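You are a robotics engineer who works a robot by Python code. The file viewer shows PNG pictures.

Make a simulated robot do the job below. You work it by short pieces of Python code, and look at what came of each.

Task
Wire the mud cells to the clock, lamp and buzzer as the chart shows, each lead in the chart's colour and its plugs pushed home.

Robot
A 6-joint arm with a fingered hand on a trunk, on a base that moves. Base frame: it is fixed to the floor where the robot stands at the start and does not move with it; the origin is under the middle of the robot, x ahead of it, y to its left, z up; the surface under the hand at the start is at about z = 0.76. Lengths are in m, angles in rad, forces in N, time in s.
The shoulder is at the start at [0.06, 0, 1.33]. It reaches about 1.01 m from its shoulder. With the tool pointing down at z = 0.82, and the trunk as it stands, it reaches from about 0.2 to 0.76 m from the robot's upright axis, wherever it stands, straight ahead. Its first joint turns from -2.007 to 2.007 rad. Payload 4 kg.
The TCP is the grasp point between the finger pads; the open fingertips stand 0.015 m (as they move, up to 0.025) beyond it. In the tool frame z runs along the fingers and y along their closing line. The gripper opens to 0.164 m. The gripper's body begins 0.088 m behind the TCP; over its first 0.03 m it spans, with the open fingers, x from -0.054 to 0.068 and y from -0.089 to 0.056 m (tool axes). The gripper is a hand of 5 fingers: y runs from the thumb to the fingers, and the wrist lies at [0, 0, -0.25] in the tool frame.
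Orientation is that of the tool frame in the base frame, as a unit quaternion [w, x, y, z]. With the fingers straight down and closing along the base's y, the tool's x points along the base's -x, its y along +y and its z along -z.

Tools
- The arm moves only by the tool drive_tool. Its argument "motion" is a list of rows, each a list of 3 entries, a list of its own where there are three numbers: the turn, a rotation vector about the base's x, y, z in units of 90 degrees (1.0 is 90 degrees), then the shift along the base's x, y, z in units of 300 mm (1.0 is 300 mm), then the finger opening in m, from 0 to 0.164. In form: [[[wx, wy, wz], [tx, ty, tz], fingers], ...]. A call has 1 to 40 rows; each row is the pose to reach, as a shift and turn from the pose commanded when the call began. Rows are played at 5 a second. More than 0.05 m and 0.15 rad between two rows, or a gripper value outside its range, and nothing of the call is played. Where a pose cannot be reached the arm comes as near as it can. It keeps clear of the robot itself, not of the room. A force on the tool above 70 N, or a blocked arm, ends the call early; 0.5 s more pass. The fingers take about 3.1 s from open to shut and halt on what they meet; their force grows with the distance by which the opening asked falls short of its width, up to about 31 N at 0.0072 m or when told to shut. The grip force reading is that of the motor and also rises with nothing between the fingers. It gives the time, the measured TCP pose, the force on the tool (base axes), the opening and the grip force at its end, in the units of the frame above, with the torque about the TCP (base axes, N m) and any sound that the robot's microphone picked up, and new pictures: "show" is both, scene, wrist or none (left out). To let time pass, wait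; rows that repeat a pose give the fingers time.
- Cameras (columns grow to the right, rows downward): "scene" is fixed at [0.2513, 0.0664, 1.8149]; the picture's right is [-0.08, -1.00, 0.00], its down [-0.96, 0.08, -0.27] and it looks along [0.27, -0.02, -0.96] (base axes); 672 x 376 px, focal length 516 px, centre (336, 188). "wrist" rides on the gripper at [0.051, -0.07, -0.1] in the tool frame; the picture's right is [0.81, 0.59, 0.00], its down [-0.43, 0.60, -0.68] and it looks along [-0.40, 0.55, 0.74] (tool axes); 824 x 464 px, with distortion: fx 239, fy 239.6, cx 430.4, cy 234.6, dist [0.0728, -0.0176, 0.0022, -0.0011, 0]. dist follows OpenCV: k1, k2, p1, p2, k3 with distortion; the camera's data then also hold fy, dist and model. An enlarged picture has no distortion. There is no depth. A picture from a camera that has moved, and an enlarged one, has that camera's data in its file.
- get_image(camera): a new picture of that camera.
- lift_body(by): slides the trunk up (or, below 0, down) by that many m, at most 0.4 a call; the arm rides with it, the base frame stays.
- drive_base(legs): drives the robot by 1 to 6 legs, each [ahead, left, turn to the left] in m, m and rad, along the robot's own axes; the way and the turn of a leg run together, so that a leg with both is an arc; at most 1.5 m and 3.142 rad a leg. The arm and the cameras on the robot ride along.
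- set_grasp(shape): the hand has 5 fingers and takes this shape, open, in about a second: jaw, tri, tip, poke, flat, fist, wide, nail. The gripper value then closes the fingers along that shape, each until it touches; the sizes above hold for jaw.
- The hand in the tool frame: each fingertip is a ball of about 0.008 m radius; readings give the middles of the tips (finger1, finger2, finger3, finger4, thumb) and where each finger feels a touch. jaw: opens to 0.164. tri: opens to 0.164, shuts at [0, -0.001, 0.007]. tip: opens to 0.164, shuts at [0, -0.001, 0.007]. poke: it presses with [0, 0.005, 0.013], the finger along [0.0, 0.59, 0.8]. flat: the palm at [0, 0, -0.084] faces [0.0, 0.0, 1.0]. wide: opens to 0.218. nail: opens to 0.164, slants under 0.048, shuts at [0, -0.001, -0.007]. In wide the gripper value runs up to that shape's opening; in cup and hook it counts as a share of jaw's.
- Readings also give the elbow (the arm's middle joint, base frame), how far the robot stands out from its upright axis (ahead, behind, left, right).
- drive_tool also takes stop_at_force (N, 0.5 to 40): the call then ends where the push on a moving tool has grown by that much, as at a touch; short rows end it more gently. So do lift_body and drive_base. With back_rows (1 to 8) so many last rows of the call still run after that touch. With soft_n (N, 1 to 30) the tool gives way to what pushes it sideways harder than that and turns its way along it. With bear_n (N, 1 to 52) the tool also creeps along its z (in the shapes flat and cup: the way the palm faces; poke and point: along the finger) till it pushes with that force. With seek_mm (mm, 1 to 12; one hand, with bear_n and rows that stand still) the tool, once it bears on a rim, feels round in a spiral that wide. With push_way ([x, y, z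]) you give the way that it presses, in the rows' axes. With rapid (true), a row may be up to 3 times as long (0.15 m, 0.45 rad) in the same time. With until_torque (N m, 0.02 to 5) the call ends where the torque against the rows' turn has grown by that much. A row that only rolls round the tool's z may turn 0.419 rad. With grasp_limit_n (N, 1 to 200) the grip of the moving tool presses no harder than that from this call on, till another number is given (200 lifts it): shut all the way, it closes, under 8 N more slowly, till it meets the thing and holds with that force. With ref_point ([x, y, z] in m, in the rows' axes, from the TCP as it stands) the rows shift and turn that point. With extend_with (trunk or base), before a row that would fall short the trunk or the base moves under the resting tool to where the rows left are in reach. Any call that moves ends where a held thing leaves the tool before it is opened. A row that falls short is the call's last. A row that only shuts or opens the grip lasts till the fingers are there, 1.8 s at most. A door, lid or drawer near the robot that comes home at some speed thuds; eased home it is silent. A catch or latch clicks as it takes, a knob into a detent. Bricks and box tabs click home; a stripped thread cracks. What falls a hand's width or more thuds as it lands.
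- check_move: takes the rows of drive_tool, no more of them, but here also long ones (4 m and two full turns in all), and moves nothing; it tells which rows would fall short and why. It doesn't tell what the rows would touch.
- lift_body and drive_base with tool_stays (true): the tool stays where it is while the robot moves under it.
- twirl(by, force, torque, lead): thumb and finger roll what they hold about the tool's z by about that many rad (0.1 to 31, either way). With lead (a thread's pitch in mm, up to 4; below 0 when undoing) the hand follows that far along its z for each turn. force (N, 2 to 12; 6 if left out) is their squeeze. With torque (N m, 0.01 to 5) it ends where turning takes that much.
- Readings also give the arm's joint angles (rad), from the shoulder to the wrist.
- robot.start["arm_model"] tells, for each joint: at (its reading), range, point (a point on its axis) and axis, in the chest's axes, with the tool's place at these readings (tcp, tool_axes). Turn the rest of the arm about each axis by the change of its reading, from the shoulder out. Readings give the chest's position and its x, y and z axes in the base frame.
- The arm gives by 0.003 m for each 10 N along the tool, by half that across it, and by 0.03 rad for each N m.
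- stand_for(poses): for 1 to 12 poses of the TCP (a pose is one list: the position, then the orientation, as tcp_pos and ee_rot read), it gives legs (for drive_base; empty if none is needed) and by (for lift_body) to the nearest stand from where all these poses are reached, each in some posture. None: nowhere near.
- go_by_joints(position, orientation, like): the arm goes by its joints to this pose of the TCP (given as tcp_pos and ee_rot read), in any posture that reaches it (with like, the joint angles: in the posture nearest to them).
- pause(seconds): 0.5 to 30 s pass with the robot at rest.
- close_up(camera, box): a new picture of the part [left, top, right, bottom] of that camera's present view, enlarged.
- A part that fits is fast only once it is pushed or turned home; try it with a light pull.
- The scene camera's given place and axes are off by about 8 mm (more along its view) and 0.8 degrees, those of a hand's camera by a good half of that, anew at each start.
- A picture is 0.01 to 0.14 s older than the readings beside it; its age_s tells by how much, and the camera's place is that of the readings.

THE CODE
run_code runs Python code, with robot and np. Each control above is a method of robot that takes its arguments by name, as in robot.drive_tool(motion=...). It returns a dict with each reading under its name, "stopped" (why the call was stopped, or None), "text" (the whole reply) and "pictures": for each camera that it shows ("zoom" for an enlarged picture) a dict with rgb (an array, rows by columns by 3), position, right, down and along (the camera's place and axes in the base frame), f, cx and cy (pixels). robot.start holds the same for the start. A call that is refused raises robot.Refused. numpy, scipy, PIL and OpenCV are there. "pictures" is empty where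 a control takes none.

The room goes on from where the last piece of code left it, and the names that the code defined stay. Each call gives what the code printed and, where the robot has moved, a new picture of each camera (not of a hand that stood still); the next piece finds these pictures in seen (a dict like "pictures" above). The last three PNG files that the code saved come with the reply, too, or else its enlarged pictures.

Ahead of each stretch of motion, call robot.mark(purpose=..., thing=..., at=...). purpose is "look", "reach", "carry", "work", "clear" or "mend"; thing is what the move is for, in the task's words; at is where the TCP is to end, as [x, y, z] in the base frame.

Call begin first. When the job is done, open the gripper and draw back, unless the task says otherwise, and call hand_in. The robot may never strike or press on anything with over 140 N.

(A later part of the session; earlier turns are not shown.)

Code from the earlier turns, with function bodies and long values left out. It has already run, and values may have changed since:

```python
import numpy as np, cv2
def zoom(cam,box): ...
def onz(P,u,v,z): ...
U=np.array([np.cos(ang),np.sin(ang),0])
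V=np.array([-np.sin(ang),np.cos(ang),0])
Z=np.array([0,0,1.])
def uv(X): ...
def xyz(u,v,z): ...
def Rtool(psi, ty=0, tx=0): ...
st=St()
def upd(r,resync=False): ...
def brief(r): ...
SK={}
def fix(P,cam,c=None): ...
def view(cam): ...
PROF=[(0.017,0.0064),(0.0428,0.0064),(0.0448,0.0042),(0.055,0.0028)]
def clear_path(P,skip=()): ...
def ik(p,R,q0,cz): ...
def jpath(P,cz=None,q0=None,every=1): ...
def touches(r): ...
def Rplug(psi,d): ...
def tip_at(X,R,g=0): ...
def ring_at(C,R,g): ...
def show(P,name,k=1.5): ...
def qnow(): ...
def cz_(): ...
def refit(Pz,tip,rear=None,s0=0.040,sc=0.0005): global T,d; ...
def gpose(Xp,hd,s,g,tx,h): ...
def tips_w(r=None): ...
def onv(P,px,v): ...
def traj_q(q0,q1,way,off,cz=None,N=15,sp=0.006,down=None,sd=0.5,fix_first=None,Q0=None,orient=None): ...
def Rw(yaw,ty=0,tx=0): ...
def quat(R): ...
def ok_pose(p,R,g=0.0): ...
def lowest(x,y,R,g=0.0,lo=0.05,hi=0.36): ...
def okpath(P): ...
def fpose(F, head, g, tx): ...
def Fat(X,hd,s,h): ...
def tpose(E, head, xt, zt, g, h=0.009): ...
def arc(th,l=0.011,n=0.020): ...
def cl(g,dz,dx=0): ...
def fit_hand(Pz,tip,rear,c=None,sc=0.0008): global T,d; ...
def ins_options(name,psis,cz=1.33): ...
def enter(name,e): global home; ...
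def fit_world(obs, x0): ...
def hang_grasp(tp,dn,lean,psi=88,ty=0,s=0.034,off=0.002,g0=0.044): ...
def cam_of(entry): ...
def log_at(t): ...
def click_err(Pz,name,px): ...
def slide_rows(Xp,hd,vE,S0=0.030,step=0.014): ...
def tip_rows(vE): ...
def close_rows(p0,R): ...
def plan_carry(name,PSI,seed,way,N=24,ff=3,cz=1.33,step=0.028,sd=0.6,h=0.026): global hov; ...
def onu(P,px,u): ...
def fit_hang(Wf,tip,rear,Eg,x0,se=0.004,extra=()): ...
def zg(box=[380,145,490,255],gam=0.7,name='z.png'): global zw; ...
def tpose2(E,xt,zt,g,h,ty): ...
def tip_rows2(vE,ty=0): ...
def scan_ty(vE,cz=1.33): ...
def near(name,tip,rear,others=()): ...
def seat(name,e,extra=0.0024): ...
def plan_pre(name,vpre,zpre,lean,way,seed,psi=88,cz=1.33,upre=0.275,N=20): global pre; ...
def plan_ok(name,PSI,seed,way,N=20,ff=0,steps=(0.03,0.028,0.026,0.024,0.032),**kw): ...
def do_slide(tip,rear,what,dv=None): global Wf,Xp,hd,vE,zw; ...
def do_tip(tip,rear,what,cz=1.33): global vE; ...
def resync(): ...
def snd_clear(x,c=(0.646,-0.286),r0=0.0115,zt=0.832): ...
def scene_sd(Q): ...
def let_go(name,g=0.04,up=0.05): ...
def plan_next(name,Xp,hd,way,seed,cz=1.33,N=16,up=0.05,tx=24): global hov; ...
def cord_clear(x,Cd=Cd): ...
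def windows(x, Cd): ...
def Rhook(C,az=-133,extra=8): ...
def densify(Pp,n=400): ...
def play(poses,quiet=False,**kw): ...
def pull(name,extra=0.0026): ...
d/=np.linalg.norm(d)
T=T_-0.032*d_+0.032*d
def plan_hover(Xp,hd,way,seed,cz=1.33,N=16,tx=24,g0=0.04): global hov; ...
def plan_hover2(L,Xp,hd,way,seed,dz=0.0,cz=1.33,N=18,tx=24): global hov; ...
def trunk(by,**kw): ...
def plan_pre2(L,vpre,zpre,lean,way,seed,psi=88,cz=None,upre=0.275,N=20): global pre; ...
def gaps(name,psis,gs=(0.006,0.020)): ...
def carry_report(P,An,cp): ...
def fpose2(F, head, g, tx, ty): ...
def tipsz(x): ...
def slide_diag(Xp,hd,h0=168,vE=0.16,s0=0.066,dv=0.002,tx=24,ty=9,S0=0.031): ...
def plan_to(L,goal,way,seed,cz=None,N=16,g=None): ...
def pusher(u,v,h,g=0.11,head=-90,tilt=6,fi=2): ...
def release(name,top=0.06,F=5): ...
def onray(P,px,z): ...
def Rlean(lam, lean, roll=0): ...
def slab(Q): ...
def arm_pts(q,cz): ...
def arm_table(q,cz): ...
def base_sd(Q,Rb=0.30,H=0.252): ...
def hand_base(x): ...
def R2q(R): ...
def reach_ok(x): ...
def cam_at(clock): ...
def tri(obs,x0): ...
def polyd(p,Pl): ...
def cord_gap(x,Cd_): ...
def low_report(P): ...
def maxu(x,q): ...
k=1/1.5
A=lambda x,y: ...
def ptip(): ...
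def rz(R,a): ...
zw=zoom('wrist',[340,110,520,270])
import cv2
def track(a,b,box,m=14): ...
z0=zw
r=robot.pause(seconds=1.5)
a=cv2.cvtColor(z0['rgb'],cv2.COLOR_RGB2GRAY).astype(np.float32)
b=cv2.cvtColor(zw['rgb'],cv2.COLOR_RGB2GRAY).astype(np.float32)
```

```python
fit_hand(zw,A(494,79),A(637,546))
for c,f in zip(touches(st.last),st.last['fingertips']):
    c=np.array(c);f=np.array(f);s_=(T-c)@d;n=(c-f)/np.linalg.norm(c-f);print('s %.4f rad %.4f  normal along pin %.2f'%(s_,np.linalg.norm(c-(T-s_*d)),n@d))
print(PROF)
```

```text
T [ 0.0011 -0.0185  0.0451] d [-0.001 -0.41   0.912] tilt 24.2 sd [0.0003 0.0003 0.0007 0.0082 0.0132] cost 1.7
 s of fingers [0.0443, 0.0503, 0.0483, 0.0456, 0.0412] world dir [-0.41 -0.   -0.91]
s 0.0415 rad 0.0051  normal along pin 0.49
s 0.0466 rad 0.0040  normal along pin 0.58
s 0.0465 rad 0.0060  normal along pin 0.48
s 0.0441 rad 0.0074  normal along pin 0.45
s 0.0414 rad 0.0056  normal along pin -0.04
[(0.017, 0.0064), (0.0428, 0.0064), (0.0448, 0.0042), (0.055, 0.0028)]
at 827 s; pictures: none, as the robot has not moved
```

```python
z0=zw;r=robot.pause(seconds=2.0);upd(r);brief(r);zg()
def gray(z): return cv2.cvtColor(z['rgb'],cv2.COLOR_RGB2GRAY).astype(np.float32)
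def creep(z0,z1,boxes=((310,40,350,90),(390,320,450,390),(320,105,400,140),(290,160,370,280),(450,90,570,230))):
    a,b=gray(z0),gray(z1);o=[]
    for x0,y0,x1,y1 in boxes:
        m=12;res=cv2.matchTemplate(b[y0-m:y1+m,x0-m:x1+m],a[y0:y1,x0:x1],cv2.TM_CCOEFF_NORMED);_,v,_,(i,j)=cv2.minMaxLoc(res)
        if 0<i<2*m and 0<j<2*m:
            dx=(res[j,i-1]-res[j,i+1])/(2*(res[j,i-1]-2*v+res[j,i+1]));dy=(res[j-1,i]-res[j+1,i])/(2*(res[j-1,i]-2*v+res[j+1,i]))
        else: dx=dy=0
        o.append((round(float(i-m+dx),1),round(float(j-m+dy),1),round(v,2)))
    print(o)
creep(z0,zw)
```

```text
t 829.3 uvz [0.3396 0.1823 0.7775] err mm [-1.4 -1.  -1.3] deg [-0.04 -0.14  0.03] F [-0.8, 0.5, -0.6] T [-0.04, -0.02, -0.02] gap 0.0188 grip 15.4 stopped None
  q [-0.834, 0.628, 0.0, 2.353, 0.005, 0.161, 0.602] chest [0.0008, 0.0021, 1.1585]
   mean force: [-0.1, -0.04, -0.1]
   fingertips: [[0.0102, -0.0041, 0.003], [0.007, 0.0081, 0.0019], [-0.0059, 0.0069, 0.0035], [-0.0085, -0.003, 0.002], [-0.0003, -0.0107, 0.0034]]
   touch: [[0.0058, -0.0022, 0.0065], [0.0033, 0.0039, 0.003], [-0.0029, 0.0029, 0.004], [-0.0061, -0.002, 0.0045], [0.0003, -0.0064, 0.0051]]
[(0.1, -0.1, 0.98), (0.0, -0.0, 0.99), (-0.0, -0.1, 0.97), (-0.0, 0.1, 1.0), (-0.0, -0.0, 1.0)]
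at 829 s; pictures: scene, wrist, z.png
```

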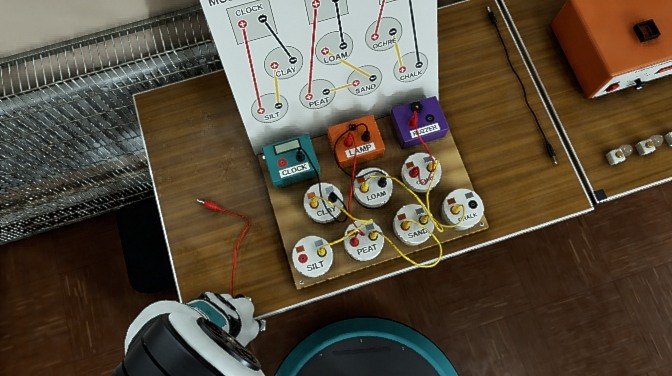

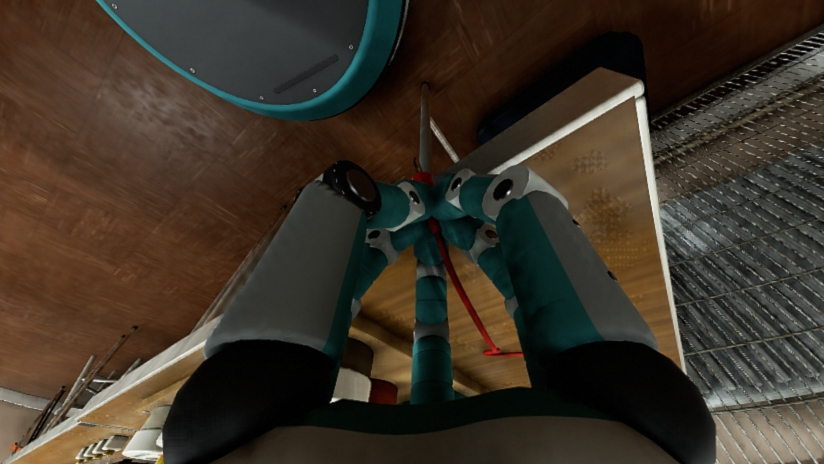

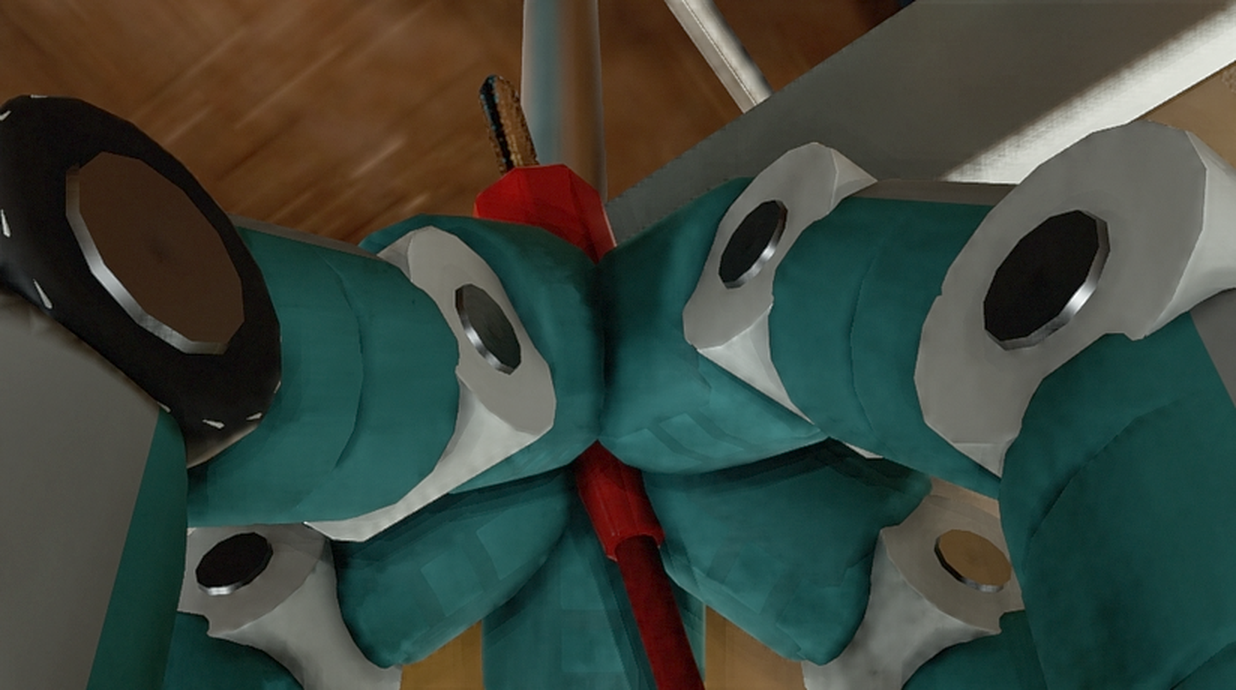

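```python
gaps('SILT+',[-95,-88,-82,-76,-70,-55,-45,-38])
for cz in (1.158,1.33):
  for ps in (-92,-86,-80,-74,-68,-50,-42):
    x=tip_at(SK['SILT+']-0.018*Z,Rplug(ps,d),0.006)
    q,e,_=ik(x[0],x[1],np.array([-0.35,1.1,0,1.8,0,0.75,-2.9 if ps<-60 else 2.9]),cz);print(cz,ps,q.round(2),round(e,4))
```

```text
-95 [[(3.8, 'plugSILT-', 'f1.1'), (10.8, 'SILT', 'f5.0')], [(0.5, 'plugSILT-', 'f1.0'), (7.9, 'SILT', 'f5.0')]]
-88 [[(6.9, 'plugSILT-', 'f1.0'), (10.8, 'SILT', 'f5.0')], [(2.9, 'plugSILT-', 'f1.0'), (7.9, 'SILT', 'f5.0')]]
-82 [[(8.7, 'plugSILT-', 'f1.0'), (10.8, 'SILT', 'f5.0')], [(5.2, 'plugSILT-', 'f1.0'), (7.9, 'SILT', 'f5.0')]]
-76 [[(10.4, 'plugSILT-', 'f2.1'), (10.8, 'SILT', 'f5.0')], [(7.5, 'plugSILT-', 'f1.0'), (7.9, 'SILT', 'f5.0')]]
-70 [[(9.1, 'plugSILT-', 'f2.1'), (10.8, 'SILT', 'f5.0')], [(6.9, 'plugSILT-', 'f2.1'), (7.9, 'SILT', 'f5.0')]]
-55 [[(7.1, 'plugSILT-', 'f2.1'), (10.8, 'SILT', 'f5.0')], [(3.2, 'plugSILT-', 'f2.0'), (7.9, 'SILT', 'f5.0')]]
-45 [[(6.9, 'plugSILT-', 'f2.1'), (10.8, 'SILT', 'f5.0')], [(2.4, 'plugSILT-', 'f2.0'), (7.9, 'SILT', 'f5.0')]]
-38 [[(7.4, 'plugSILT-', 'f2.1'), (10.8, 'SILT', 'f5.0')], [(2.7, 'plugSILT-', 'f2.0'), (7.9, 'SILT', 'f5.0')]]
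1.158 -92 [-0.31  0.64  0.    2.    0.06  0.92 -3.07] 0.0
1.158 -86 [-0.34  0.64  0.    2.    0.02  0.92 -3.12] 0.0
1.158 -80 [-0.36  0.64  0.    2.   -0.02  0.92 -3.17] 0.0
1.158 -74 [-0.38  0.64  0.    2.   -0.06  0.92 -3.21] 0.0
1.158 -68 [-0.41  0.64  0.    2.01 -0.11  0.91 -3.26] 0.0
1.158 -50 [-0.47  0.62  0.    2.05 -0.24  0.87  2.88] 0.0
1.158 -42 [-0.5   0.61  0.    2.07 -0.3   0.85  2.82] 0.0
1.33 -92 [-0.31  1.08  0.    1.81  0.08  0.68 -3.09] 0.0
1.33 -86 [-0.34  1.08  0.    1.8   0.03  0.68 -3.12] 0.0
1.33 -80 [-0.36  1.08  0.    1.8  -0.03  0.68 -3.16] 0.0
1.33 -74 [-0.38  1.08  0.    1.81 -0.08  0.68 -3.19] 0.0001
1.33 -68 [-0.41  1.08  0.    1.81 -0.14  0.67 -3.22] 0.0001
1.33 -50 [-0.47  1.07  0.    1.85 -0.31  0.63  2.98] 0.0
1.33 -42 [-0.5   1.06  0.    1.87 -0.39  0.61  2.95] 0.0
at 829 s; pictures: none, as the robot has not moved
```

```python
z0=zw
robot.mark(purpose='carry',thing='red lead to SILT +',at=[float(a) for a in SK['SILT+']+0.065*Z])
r=trunk(0.13);zg();creep(z0,zw)
```

```text
trunk dz 0.1296 None
t 831.4 uvz [0.3398 0.1845 0.907 ] err mm [-1.7  1.2 -1.8] deg [-0.04 -0.14  0.03] F [-0.3, 0.5, -0.2] T [-0.03, 0.02, -0.01] gap 0.0187 grip 15.1 stopped None
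  q [-0.833, 0.628, 0.0, 2.351, 0.007, 0.161, 0.599] chest [0.0005, 0.0018, 1.2881]
   fingertips: [[0.0102, -0.0041, 0.003], [0.007, 0.0081, 0.0019], [-0.0059, 0.0069, 0.0035], [-0.0085, -0.003, 0.002], [-0.0003, -0.0107, 0.0034]]
   touch: [[0.0064, -0.0036, 0.0061], [0.0033, 0.0044, 0.003], [-0.0029, 0.0036, 0.0045], [-0.0062, -0.0024, 0.004], [-0.0004, -0.0066, 0.0053]]
[(-0.9, 3.4, 0.43), (-0.0, -0.1, 0.86), (-0.2, -0.6, 0.52), (0.0, 0.2, 0.99), (-0.0, 0.2, 0.77)]
at 832 s; pictures: scene, wrist, z.png
```

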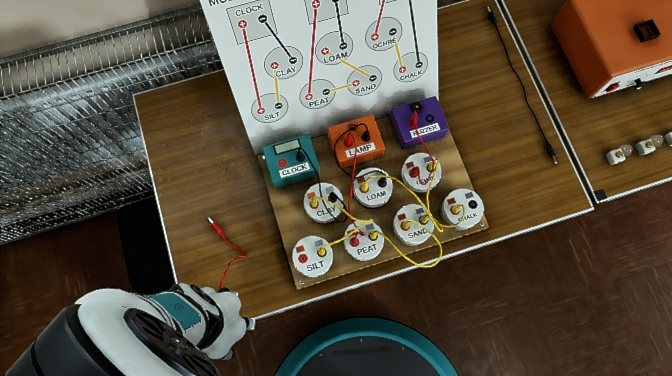

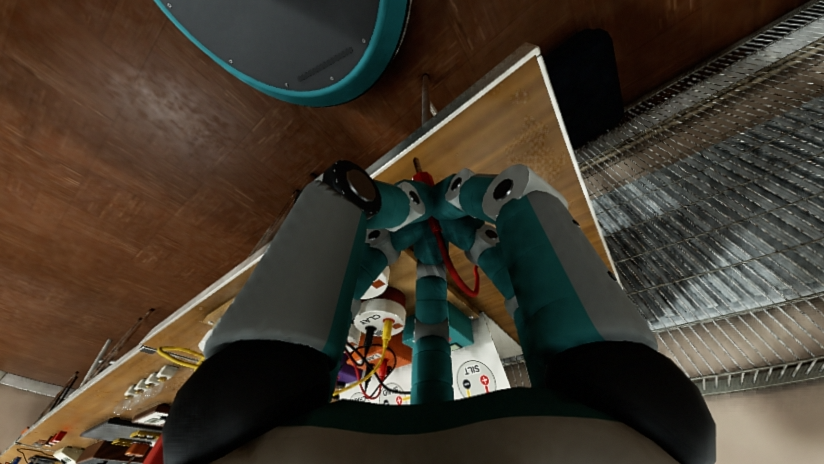

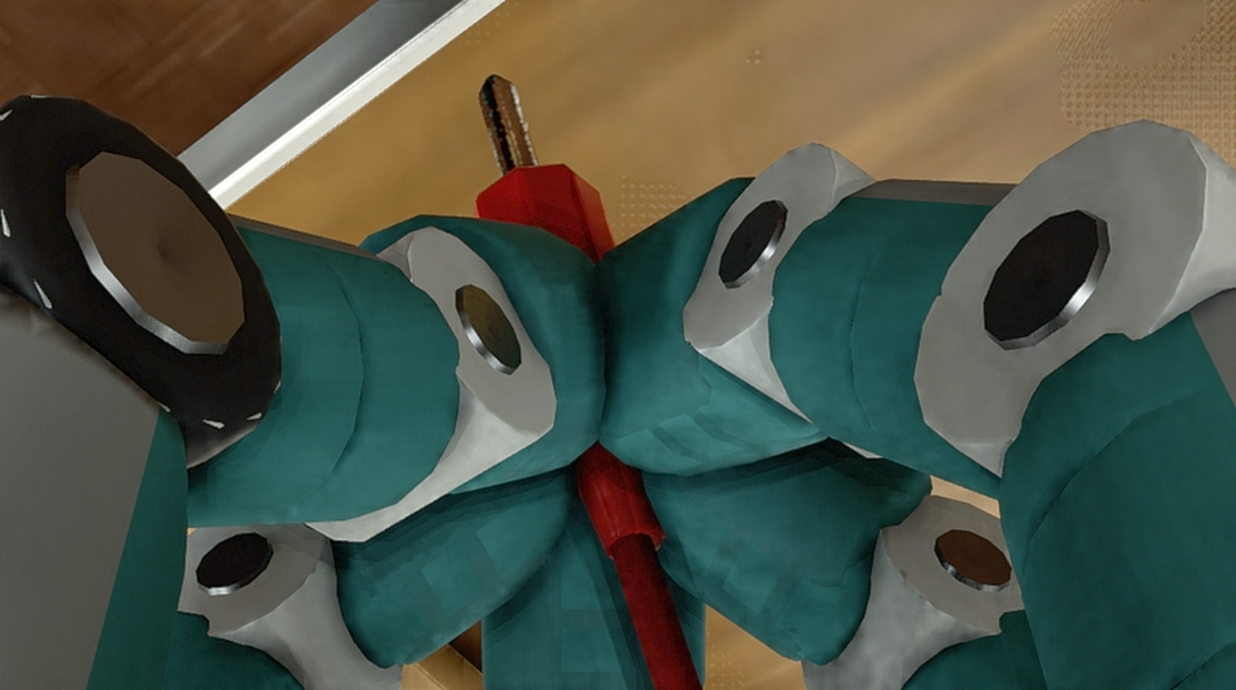

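```python
PSI=-38
way=[xyz(0.325,0.178,0.96),xyz(0.315,0.16,1.045),xyz(0.285,0.11,1.045),xyz(0.275,0.06,0.96),xyz(0.29,0.04,0.885),xyz(0.34,0.032,0.868),xyz(0.40,0.029,0.862)]
P=plan_ok('SILT+',PSI,[-0.5,0.95,0,1.95,-0.38,0.67,2.88],way,N=26,ff=2,cz=cz_())
cp=clear_path(P);jpath(P,every=3)
for i,x in enumerate(P): print(i,uv(x[0]+x[1]@T).round(3),'tilt %.0f'%np.degrees(np.arccos(-(x[1]@d)[2])),'win %.0f'%np.degrees(np.arctan2(x[1][:,1]@V,x[1][:,1]@U)),cp[i][:3])
```

```text
end q [-0.51  0.83  0.    2.01 -0.38  0.69  2.87]
min clearance (0.0278, 'plugSILT-', 'f2.0', 23) of 24 rows
0 [-0.84  0.58  2.36 -0.04  0.2   0.66] dq 0.06 e 0.0000 margin 0.21 elbow [0.24 0.12 1.56] wrist [0.34 0.19 1.17]
3 [-0.91  0.32  2.4  -0.25  0.47  1.08] dq 0.15 e 0.0000 margin 0.17 elbow [0.17 0.08 1.61] wrist [0.33 0.21 1.26]
6 [-0.96  0.11  2.41 -0.31  0.72  1.48] dq 0.12 e 0.0000 margin 0.15 elbow [0.12 0.04 1.63] wrist [0.31 0.22 1.33]
9 [-0.96  0.09  2.43 -0.32  0.87  1.8 ] dq 0.10 e 0.0000 margin 0.13 elbow [0.11 0.03 1.64] wrist [0.31 0.21 1.33]
12 [-0.91  0.16  2.44 -0.33  0.93  2.1 ] dq 0.10 e 0.0000 margin 0.12 elbow [0.13 0.05 1.63] wrist [0.32 0.2  1.3 ]
15 [-0.81  0.4   2.41 -0.34  0.82  2.39] dq 0.10 e 0.0000 margin 0.15 elbow [0.2  0.08 1.6 ] wrist [0.34 0.17 1.23]
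18 [-0.68  0.67  2.3  -0.35  0.68  2.66] dq 0.08 e 0.0000 margin 0.26 elbow [0.28 0.09 1.54] wrist [0.38 0.14 1.15]
21 [-0.55  0.76  2.12 -0.38  0.69  2.81] dq 0.06 e 0.0000 margin 0.19 elbow [0.31 0.07 1.52] wrist [0.45 0.12 1.14]
23 [-0.51  0.83  2.01 -0.38  0.69  2.87] dq 0.04 e 0.0000 margin 0.14 elbow [0.33 0.07 1.5 ] wrist [0.48 0.11 1.12]
max dq 0.15 max e 0.0001 min margin 0.12
0 [0.324 0.184 0.878] tilt 24 win -0 (0.1473, 'table', 'f2.0')
1 [0.325 0.183 0.907] tilt 23 win -1 (0.1761, 'table', 'f1.0')
2 [0.326 0.181 0.936] tilt 22 win -5 (0.1984, 'SILT', 'f3.0')
3 [0.326 0.179 0.964] tilt 21 win -10 (0.2197, 'SILT', 'f3.0')
4 [0.324 0.176 0.993] tilt 20 win -16 (0.2424, 'SILT', 'f3.0')
5 [0.323 0.173 1.018] tilt 18 win -22 (0.26, 'plugSILT-', 'f3.0')
6 [0.32  0.168 1.036] tilt 17 win -28 (0.2713, 'plugSILT-', 'f3.0')
7 [0.315 0.16  1.045] tilt 16 win -34 (0.2756, 'plugSILT-', 'f3.0')
8 [0.306 0.148 1.047] tilt 16 win -40 (0.2746, 'plugSILT-', 'f3.0')
9 [0.296 0.131 1.046] tilt 16 win -46 (0.2691, 'plugSILT-', 'f2.0')
10 [0.288 0.116 1.045] tilt 16 win -52 (0.2643, 'plugSILT-', 'f2.0')
11 [0.285 0.104 1.04 ] tilt 16 win -58 (0.2573, 'plugSILT-', 'f2.0')
12 [0.281 0.091 1.03 ] tilt 15 win -64 (0.2462, 'plugSILT-', 'f2.0')
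13 [0.279 0.08  1.012] tilt 15 win -70 (0.2296, 'plugSILT-', 'f1.0')
14 [0.277 0.07  0.989] tilt 15 win -77 (0.2093, 'plugSILT-', 'f1.0')
15 [0.275 0.061 0.963] tilt 15 win -83 (0.1886, 'plugSILT-', 'f1.0')
16 [0.276 0.053 0.937] tilt 14 win -90 (0.1663, 'plugSILT-', 'f1.1')
17 [0.28  0.046 0.909] tilt 13 win -97 (0.1404, 'plugSILT-', 'f1.1')
18 [0.291 0.04  0.885] tilt 11 win -104 (0.114, 'plugSILT-', 'f1.1')
19 [0.318 0.035 0.872] tilt 9 win -111 (0.0892, 'plugSILT-', 'f1.1')
20 [0.349 0.032 0.867] tilt 6 win -117 (0.0685, 'plugSILT-', 'f1.1')
21 [0.379 0.03  0.865] tilt 3 win -122 (0.0504, 'plugSILT-', 'f1.0')
22 [0.409 0.029 0.857] tilt 1 win -126 (0.0352, 'plugSILT-', 'f1.0')
23 [0.421 0.029 0.848] tilt 0 win -128 (0.0278, 'plugSILT-', 'f2.0')
at 832 s; pictures: scene, wrist
```

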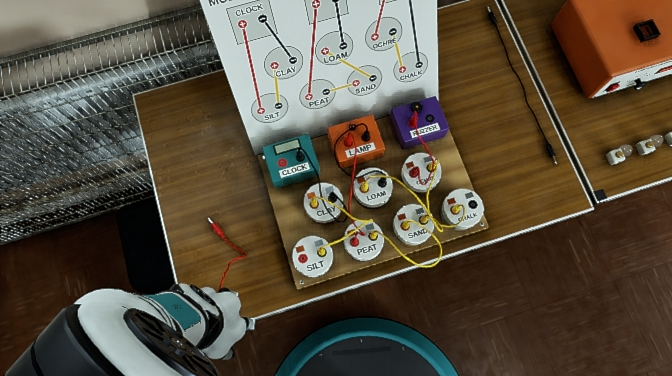

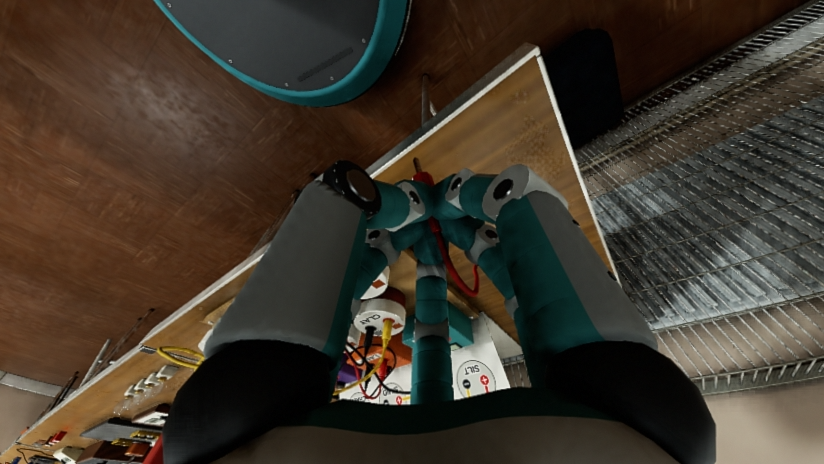

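```python
r=play(P);zg([380,110,490,255],gam=0.9)
```

```text
t 837.1 uvz [0.4212 0.0311 0.8956] err mm [-0.4  0.3 -1.1] deg [ 0.02  0.11 -0.03] F [0.2, -0.6, -0.1] T [0.03, 0.0, -0.01] gap 0.0187 grip 15.1 stopped None
  q [-0.51, 0.824, 0.0, 2.018, -0.386, 0.686, 2.866] chest [0.0023, 0.0011, 1.2892]
   fingertips: [[0.0102, -0.0041, 0.003], [0.0074, 0.006, 0.0021], [-0.0059, 0.0069, 0.0035], [-0.0085, -0.003, 0.002], [-0.0003, -0.0107, 0.0034]]
   touch: [[0.007, -0.0032, 0.0054], [0.0027, 0.0033, 0.0027], [-0.0027, 0.0039, 0.0039], [-0.0049, -0.0017, 0.0035], [-0.0003, -0.0056, 0.0046]]
   joints allow a turn about the tool's z of: [0.0, -5.76]
at 837 s; pictures: scene, wrist, z.png
```

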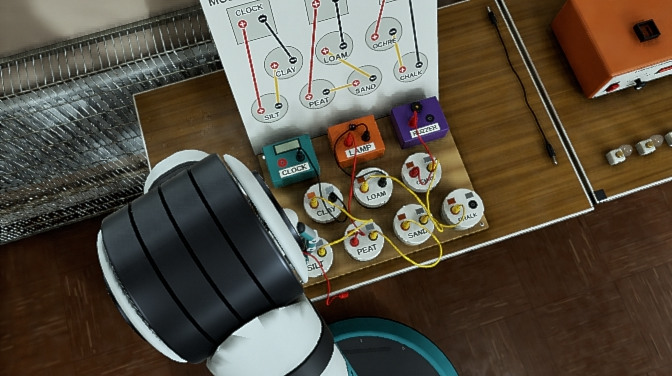

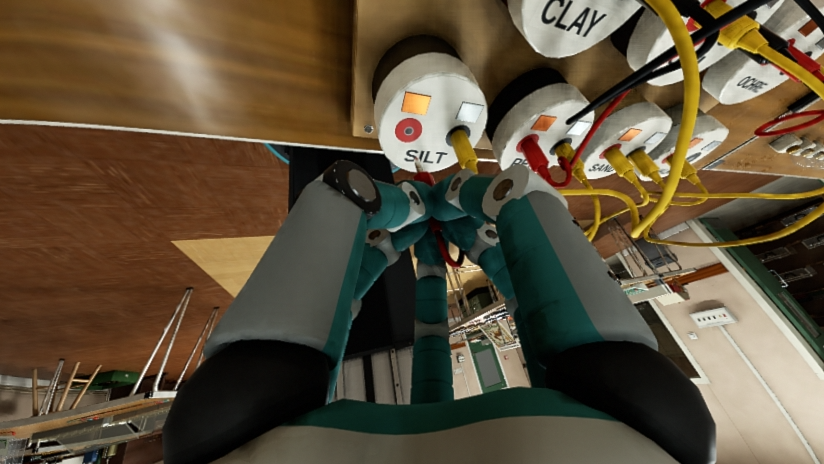

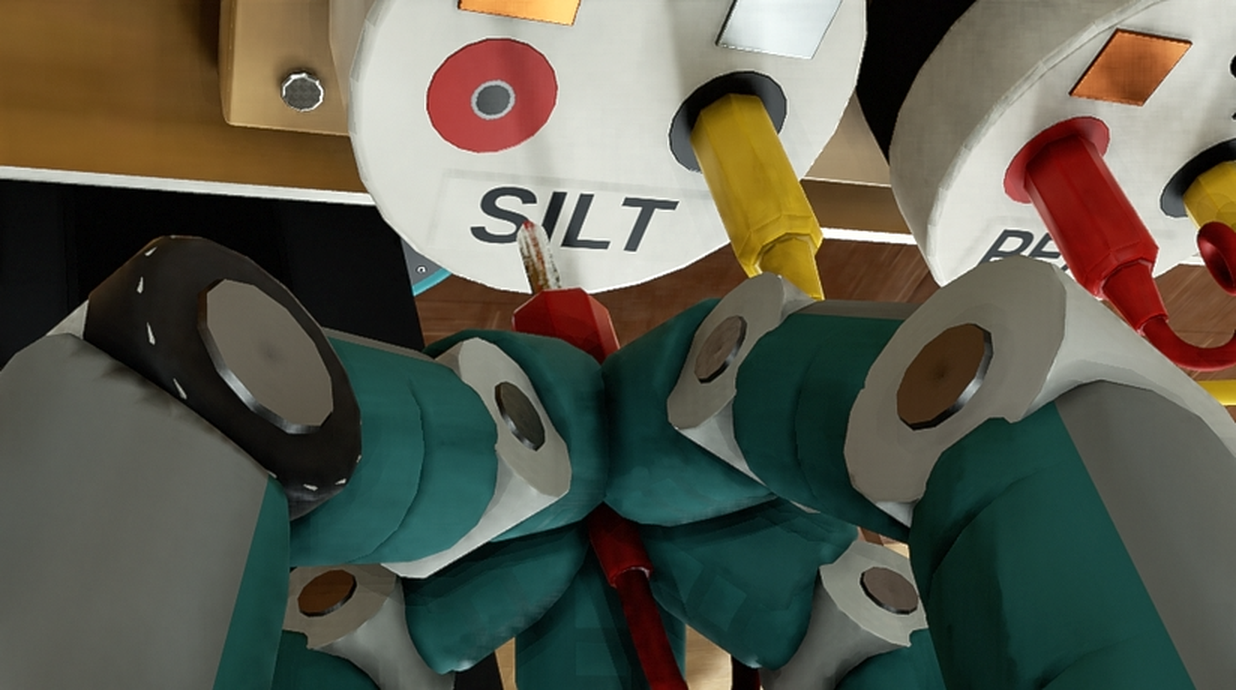

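```python
near('SILT+',(527,222),(631,571))
```

```text
T [ 0.0012 -0.018   0.0463] d [-0.004 -0.389  0.921] tilt 22.9 sd [0.0003 0.0003 0.0007 0.0079 0.0123] cost 1.2
 s of fingers [0.0453, 0.05, 0.049, 0.0466, 0.0423] world dir [-0.02 -0.02 -1.  ]
SILT+ d(uv) mm [-0.3 -0.3] R 9.48 q 1.0 | 
tip - socket mm [-0.42  0.41 24.75] seen dir [-0.0151 -0.0192 -0.9997]
(0.0164, 'plugSILT-', 'f2.0')
t 839.2 uvz [0.4216 0.0307 0.8756] err mm [ 0.3  1.4 -1.4] deg [-0.07  0.13 -0.06] F [-0.5, 0.5, -0.3] T [-0.01, -0.01, 0.0] gap 0.0187 grip 14.4 stopped None
  q [-0.503, 0.866, 0.0, 2.014, -0.407, 0.627, 2.885] chest [0.0023, 0.001, 1.2892]
   fingertips: [[0.0102, -0.0041, 0.003], [0.0074, 0.006, 0.0021], [-0.0059, 0.0069, 0.0035], [-0.0085, -0.003, 0.002], [-0.0003, -0.0107, 0.0034]]
   touch: [[0.0066, -0.0028, 0.0062], [0.0032, 0.0036, 0.0034], [-0.003, 0.0047, 0.0043], [-0.0047, -0.0025, 0.0035], [-0.0002, -0.0064, 0.0053]]
   joints allow a turn about the tool's z of: [0.0, -5.76]
at 839 s; pictures: scene, wrist, z.png
```

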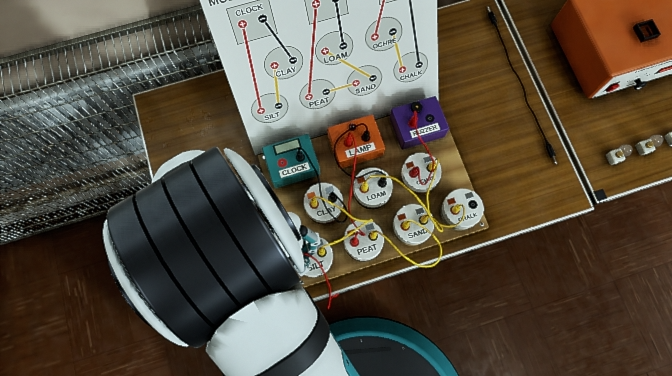

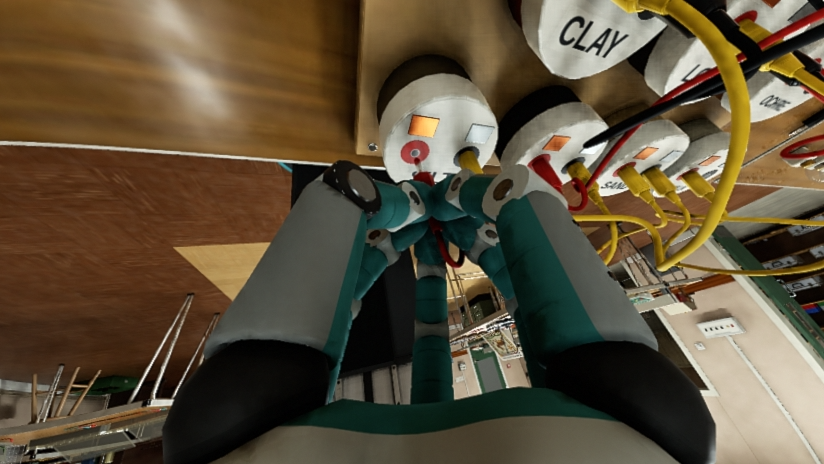

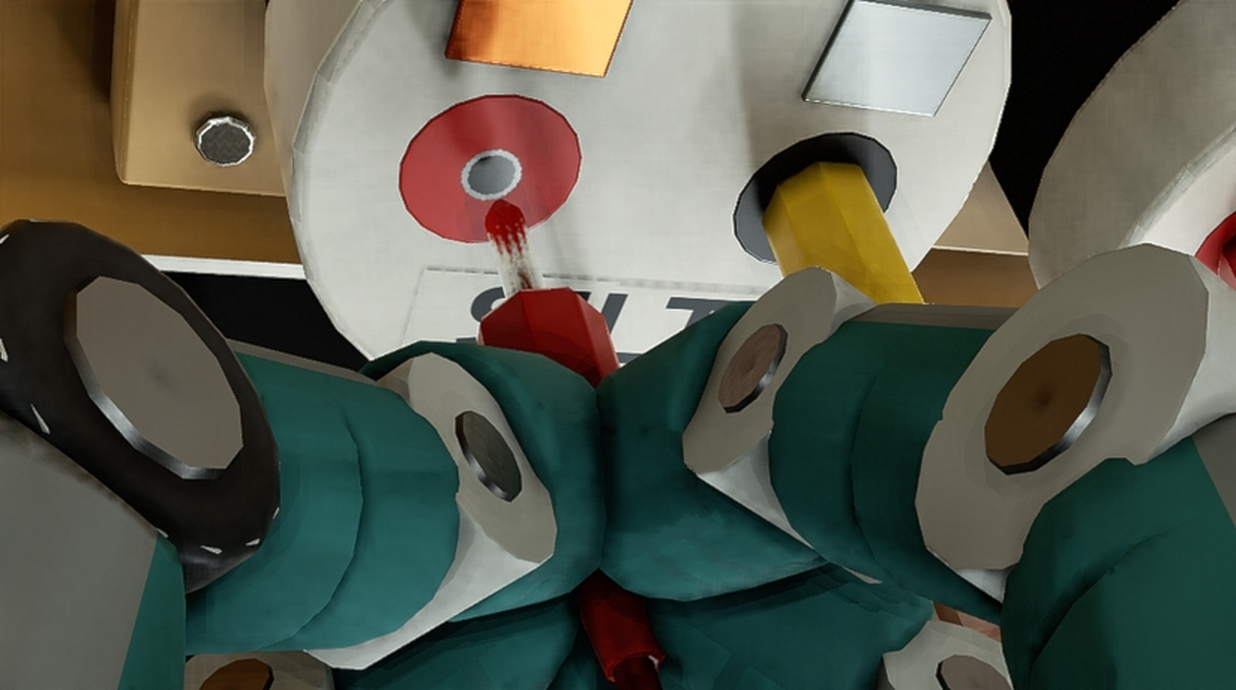

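```python
refit(zw,A(502,203),s0=0.044)
e=click_err(zw,'SILT+',A(491,174))
ok=seat('SILT+',e,0.0022);print(ok);zg([380,125,490,235],gam=0.9)
```

```text
T [ 0.0013 -0.0175  0.0464] d [-0.001 -0.378  0.926] tilt 22.2 moved mm [0.1 0.5 0.2] cost 0.0
tip - socket mm [-0.26 -0.55  3.74] socket vs map [-1.1  1.3  0. ]
t 841.4 uvz [0.4205 0.0309 0.8621] err mm [-1.1  0.9  0.8] deg [0.02 0.02 0.06] F [-0.1, 0.6, 3.0] T [-0.01, -0.06, 0.0] gap 0.0187 grip 15.4 stopped None
  q [-0.503, 0.906, 0.0, 1.993, -0.417, 0.609, 2.899] chest [0.0022, 0.0011, 1.2892]
   fingertips: [[0.0102, -0.0041, 0.003], [0.0062, 0.0076, 0.0028], [-0.0059, 0.0069, 0.0035], [-0.0085, -0.003, 0.002], [-0.0001, -0.01, 0.0032]]
   touch: [[0.0073, -0.0039, 0.0063], [0.0028, 0.0033, 0.0033], [-0.0029, 0.0039, 0.0043], [-0.0054, -0.0026, 0.003], [0.0001, -0.0067, 0.0048]]
   joints allow a turn about the tool's z of: [0.0, -5.934]
left to home mm 6.0
t 842.8 uvz [0.4214 0.0301 0.8545] err mm [0.3 1.2 4.5] deg [-0.12 -0.09 -0.02] F [-0.4, -0.1, 14.1] T [-0.06, 0.0, -0.01] gap 0.018 grip 21.3 stopped None
  q [-0.503, 0.929, 0.0, 1.977, -0.424, 0.604, 2.906] chest [0.001, 0.0014, 1.2889]
   fingertips: [[0.0105, -0.0028, 0.0032], [0.0051, 0.0072, 0.0019], [-0.0055, 0.0076, 0.0026], [-0.0085, -0.003, 0.002], [0.0003, -0.009, 0.0013]]
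   touch: [[0.0066, -0.0024, 0.0069], [0.0036, 0.0051, 0.0075], [-0.0027, 0.0041, 0.0042], [-0.0048, -0.003, 0.0075], [-0.0003, -0.0067, 0.0035]]
   joints allow a turn about the tool's z of: [0.0, -5.934]
   heard: snap
snap True
tip - socket (model) mm [ -1.5  -0.3 -19.4]
pull force [-0.1, -0.1, -2.9]
tip - socket (model) mm [ -1.1  -1.  -17.6]
True
at 844 s; pictures: scene, wrist, z.png
```

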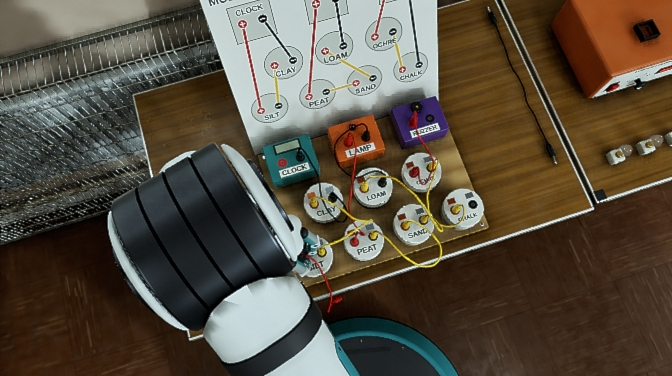

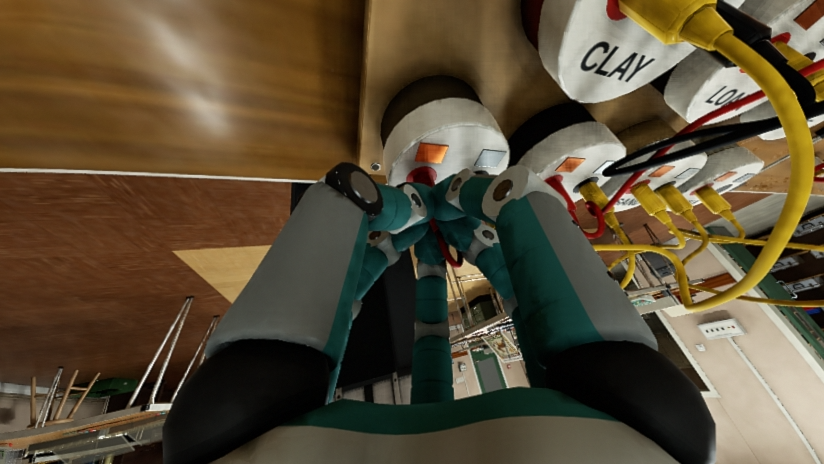

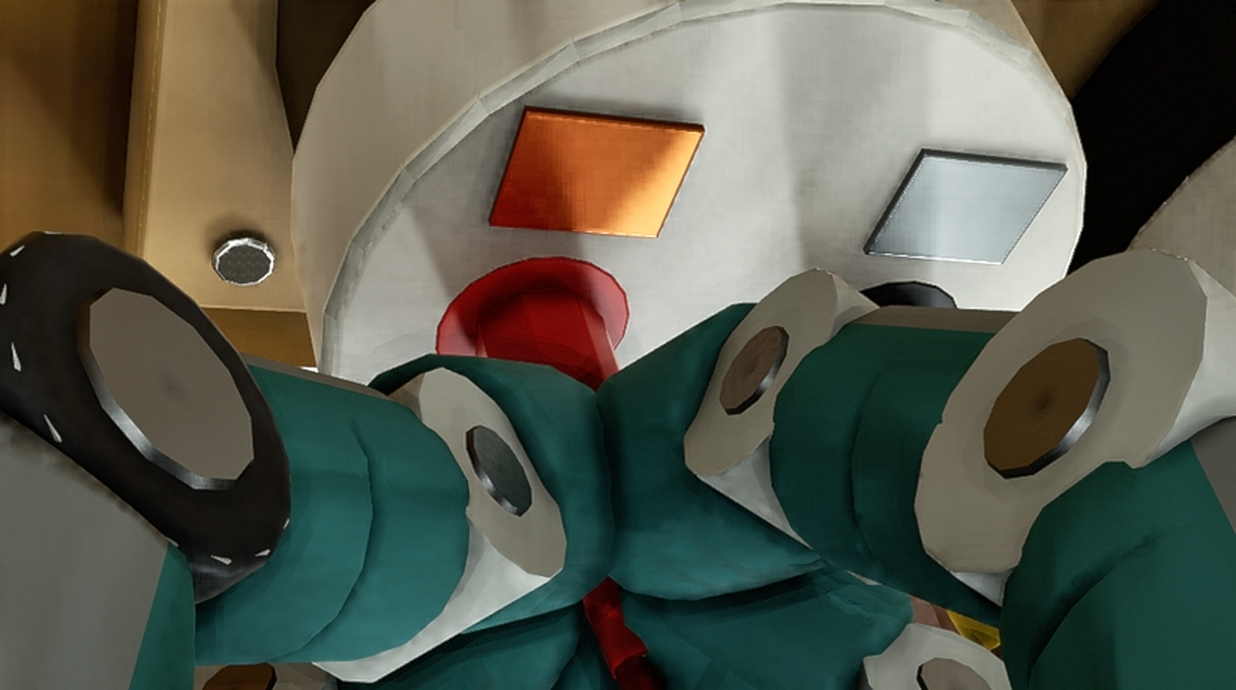

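```python
r=release('SILT+',top=0.075)
w=view('wrist');show(w,'w.png',1.5);zs=zoom('scene',[270,220,390,340]);show(zs,'s.png',1.5)
```

```text
[(-0.0006, 'plugSILT+', 'f5.0'), (0.0015, 'plugSILT+', 'f5.0'), (0.0078, 'plugSILT+', 'f5.0'), (0.0282, 'plugSILT+', 'f5.0'), (0.0474, 'plugSILT+', 'f5.0')]
t 848.6 uvz [0.4225 0.0312 0.9358] err mm [ 0.2  0.1 -0.6] deg [-0.12 -0.09 -0.02] F [-0.5, 0.5, 0.2] T [-0.02, -0.03, -0.01] gap 0.033 grip 0.0 stopped None
  q [-0.504, 0.707, 0.0, 2.073, -0.36, 0.719, 2.826] chest [0.0003, 0.0021, 1.2883]
   fingertips: [[0.0238, -0.0062, 0.006], [0.0157, 0.02, 0.0065], [-0.0144, 0.0202, 0.0071], [-0.0239, -0.0082, 0.006], [-0.0003, -0.025, 0.007]]
   joints allow a turn about the tool's z of: [0.175, -5.76]
at 849 s; pictures: scene, wrist, w.png, s.png
```

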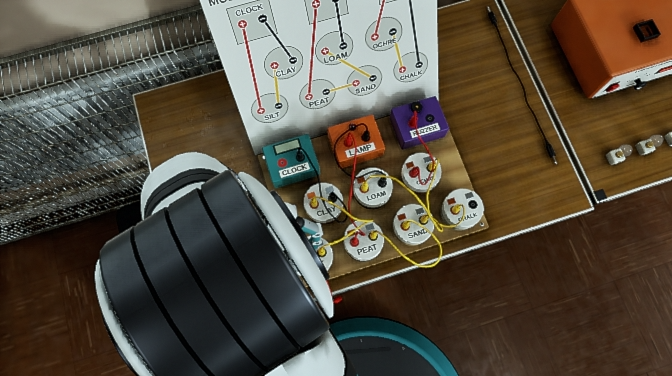

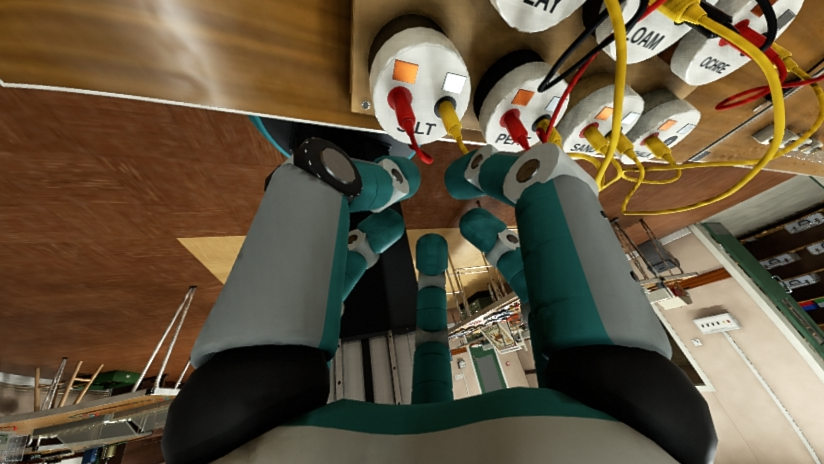

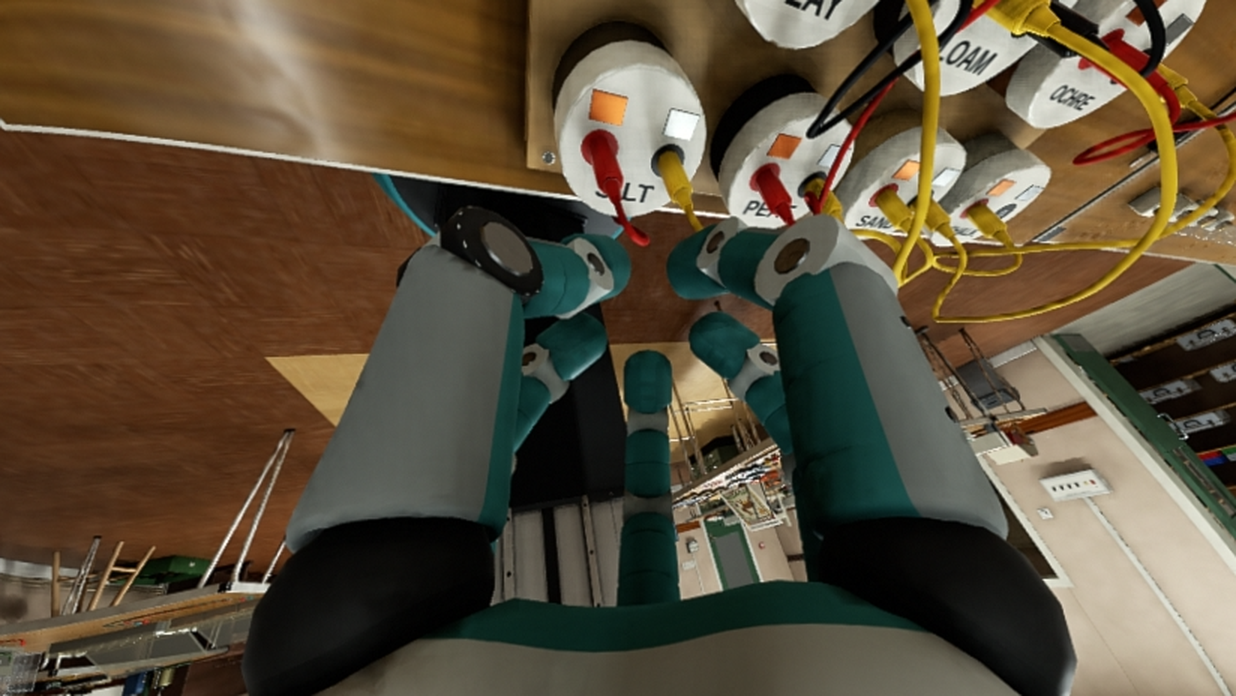

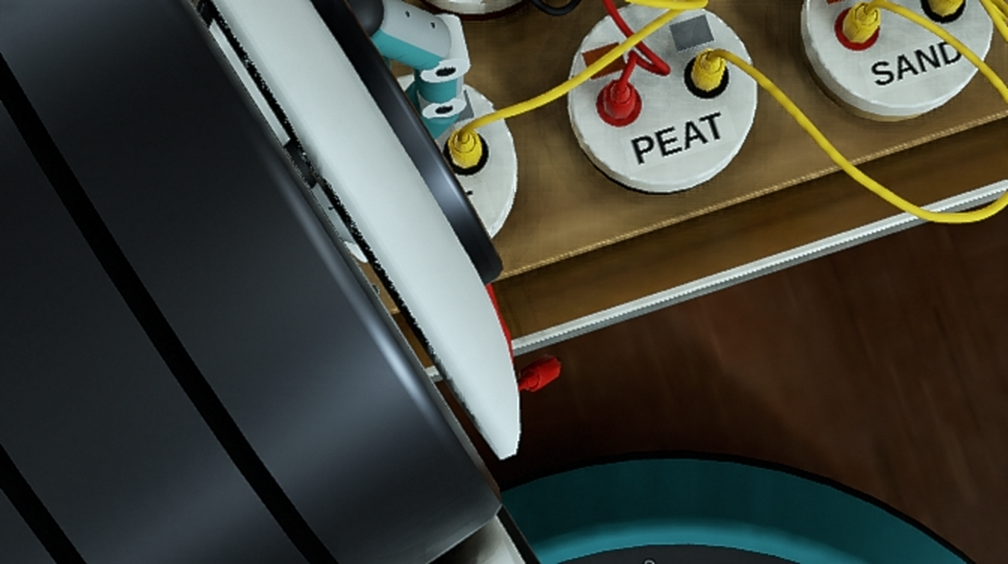

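```python
Sf=fix(zs,'scene')
for z_ in (0.60,0.62,0.64,0.66): print(z_,uv(onz(Sf,540*k,374*k,z_)).round(3))
print('edge crossing',uv(onz(Sf,508*k,345*k,0.76)).round(3))
for cz in (cz_(),1.33):
  for ln in (22,26):
    for u_ in (0.275,0.335):
        x=ring_at(xyz(u_,-0.02,0.65),Rtool(88,0,-ln),0.055);q,e,_=ik(x[0],x[1],np.array([-0.1,1.7,0,2.2,0,-1.3,0]),cz);print(cz,ln,u_,q.round(2),round(e,4))
```

```text
0.6 [ 0.342 -0.016  0.6  ]
0.62 [ 0.341 -0.016  0.62 ]
0.64 [ 0.339 -0.015  0.64 ]
0.66 [ 0.338 -0.015  0.66 ]
edge crossing [ 0.348 -0.003  0.76 ]
1.2883 22 0.275 [-0.21  1.65  0.    2.19  0.01 -1.08  0.01] 0.0001
1.2883 22 0.335 [-0.21  1.56  0.    2.12  0.01 -0.92  0.01] 0.0
1.2883 26 0.275 [-0.21  1.69  0.    2.18  0.01 -1.18  0.01] 0.0
1.2883 26 0.335 [-0.22  1.6   0.    2.12  0.01 -1.03  0.02] 0.0
1.33 22 0.275 [-0.21  1.75  0.    2.06  0.01 -1.05  0.01] 0.0001
1.33 22 0.335 [-0.21  1.67  0.    1.99  0.01 -0.9   0.01] 0.0
1.33 26 0.275 [-0.21  1.79  0.    2.05  0.01 -1.15  0.01] 0.0
1.33 26 0.335 [-0.22  1.71  0.    1.99  0.01 -1.01  0.02] 0.0
at 849 s; pictures: none, as the robot has not moved
```

```python
vh=-0.012
P=plan_pre2([],vh,0.65,26,[xyz(0.39,0.035,0.965),xyz(0.31,0.03,0.95),xyz(0.255,0.01,0.87),xyz(0.245,vh,0.77)],[-0.2,1.7,0,2.2,0,-1.2,0],N=24)
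cp=clear_path(P);jpath(P,every=2)
CDx=np.array([xyz(0.421,0.029,0.86),xyz(0.415,0.026,0.885),xyz(0.39,0.016,0.885),xyz(0.36,0.004,0.83),xyz(0.342,-0.003,0.76),xyz(0.335,-0.008,0.67),xyz(0.341,-0.016,0.60)])
q=qnow()
for i,x in enumerate(P):
    q=ik(x[0],x[1],q,cz_())[0];print(i,uv(x[0]).round(3),cp[i][:3],cord_gap(x,CDx),'arm-table %.3f'%arm_table(q,cz_()))
```

```text
pre q [-0.29  1.69  0.    2.18  0.04 -1.18  0.07]
min clearance (0.031, 'table', 'f2.2', 15) of 20 rows
0 [-0.51  0.66  2.1  -0.32  0.73  2.73] dq 0.09 e 0.0000 margin 0.27 elbow [0.3  0.05 1.54] wrist [0.47 0.11 1.18]
2 [-0.49  0.57  2.23 -0.2   0.7   2.38] dq 0.17 e 0.0000 margin 0.33 elbow [0.27 0.04 1.56] wrist [0.44 0.09 1.2 ]
4 [-0.45  0.57  2.35 -0.09  0.62  2.03] dq 0.18 e 0.0000 margin 0.21 elbow [0.28 0.04 1.56] wrist [0.4  0.06 1.18]
6 [-0.39  0.69  2.42 -0.01  0.42  1.64] dq 0.19 e 0.0000 margin 0.14 elbow [0.31 0.03 1.54] wrist [0.36 0.03 1.13]
8 [-0.31  0.85  2.44  0.03  0.14  1.28] dq 0.17 e 0.0000 margin 0.12 elbow [0.35 0.01 1.49] wrist [0.32 0.01 1.09]
10 [-0.26  1.01  2.44  0.04 -0.14  0.99] dq 0.18 e 0.0000 margin 0.12 elbow [ 0.38 -0.    1.44] wrist [ 0.29 -0.01  1.05]
12 [-0.26  1.16  2.43  0.04 -0.4   0.75] dq 0.13 e 0.0000 margin 0.14 elbow [ 0.4  -0.    1.39] wrist [ 0.26 -0.01  1.01]
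14 [-0.27  1.32  2.38  0.04 -0.65  0.53] dq 0.12 e 0.0000 margin 0.18 elbow [ 0.41 -0.    1.34] wrist [ 0.23 -0.01  0.98]
16 [-0.27  1.48  2.31  0.04 -0.89  0.32] dq 0.12 e 0.0000 margin 0.25 elbow [0.41 0.   1.28] wrist [ 0.2  -0.01  0.94]
18 [-0.28  1.65  2.21  0.04 -1.13  0.12] dq 0.11 e 0.0000 margin 0.29 elbow [0.41 0.01 1.22] wrist [ 0.17 -0.01  0.89]
19 [-0.29  1.69  2.18  0.04 -1.18  0.07] dq 0.06 e 0.0000 margin 0.23 elbow [0.4  0.01 1.21] wrist [ 0.16 -0.01  0.88]
max dq 0.19 max e 0.0000 min margin 0.12
0 [0.412 0.033 0.95 ] (0.0602, 'plugSILT+', 'f5.0') (0.0445, 'f5.0') arm-table 0.312
1 [0.389 0.035 0.964] (0.076, 'plugSILT+', 'f1.0') (0.0562, 'f1.0') arm-table 0.327
2 [0.362 0.035 0.963] (0.079, 'plugSILT+', 'f1.0') (0.0553, 'f1.0') arm-table 0.326
3 [0.333 0.033 0.957] (0.0875, 'plugSILT+', 'f1.0') (0.0572, 'f1.0') arm-table 0.319
4 [0.307 0.029 0.948] (0.0945, 'plugSILT+', 'f1.1') (0.0644, 'f1.0') arm-table 0.309
5 [0.285 0.024 0.93 ] (0.0935, 'plugSILT+', 'f1.2') (0.0642, 'f1.1') arm-table 0.290
6 [0.266 0.018 0.902] (0.0922, 'plugSILT+', 'f1.2') (0.0616, 'f1.2') arm-table 0.264
7 [0.256 0.011 0.873] (0.0873, 'SILT', 'f1.1') (0.0628, 'f1.2') arm-table 0.239
8 [0.251 0.003 0.847] (0.0794, 'SILT', 'f1.2') (0.0613, 'f2.2') arm-table 0.217
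9 [ 0.248 -0.004  0.822] (0.0711, 'SILT', 'f2.2') (0.0526, 'f2.2') arm-table 0.199
10 [ 0.246 -0.009  0.8  ] (0.064, 'table', 'f2.1') (0.0478, 'f2.2') arm-table 0.183
11 [ 0.245 -0.011  0.78 ] (0.0534, 'table', 'f2.1') (0.0425, 'f2.2') arm-table 0.169
12 [ 0.245 -0.012  0.762] (0.0449, 'table', 'f2.1') (0.0368, 'f2.2') arm-table 0.158
13 [ 0.247 -0.013  0.744] (0.0379, 'table', 'f2.1') (0.0317, 'f2.2') arm-table 0.148
14 [ 0.249 -0.013  0.727] (0.0327, 'table', 'f2.2') (0.0278, 'f2.2') arm-table 0.139
15 [ 0.253 -0.013  0.71 ] (0.031, 'table', 'f2.2') (0.0259, 'f2.2') arm-table 0.131
16 [ 0.258 -0.013  0.694] (0.0318, 'table', 'f2.2') (0.027, 'f2.2') arm-table 0.125
17 [ 0.264 -0.013  0.678] (0.033, 'table', 'f2.2') (0.0295, 'f2.1') arm-table 0.120
18 [ 0.27  -0.012  0.662] (0.0348, 'table', 'f2.2') (0.0269, 'f2.0') arm-table 0.117
19 [ 0.272 -0.012  0.655] (0.0368, 'table', 'f2.2') (0.0267, 'f2.0') arm-table 0.117
at 849 s; pictures: scene, wrist
```

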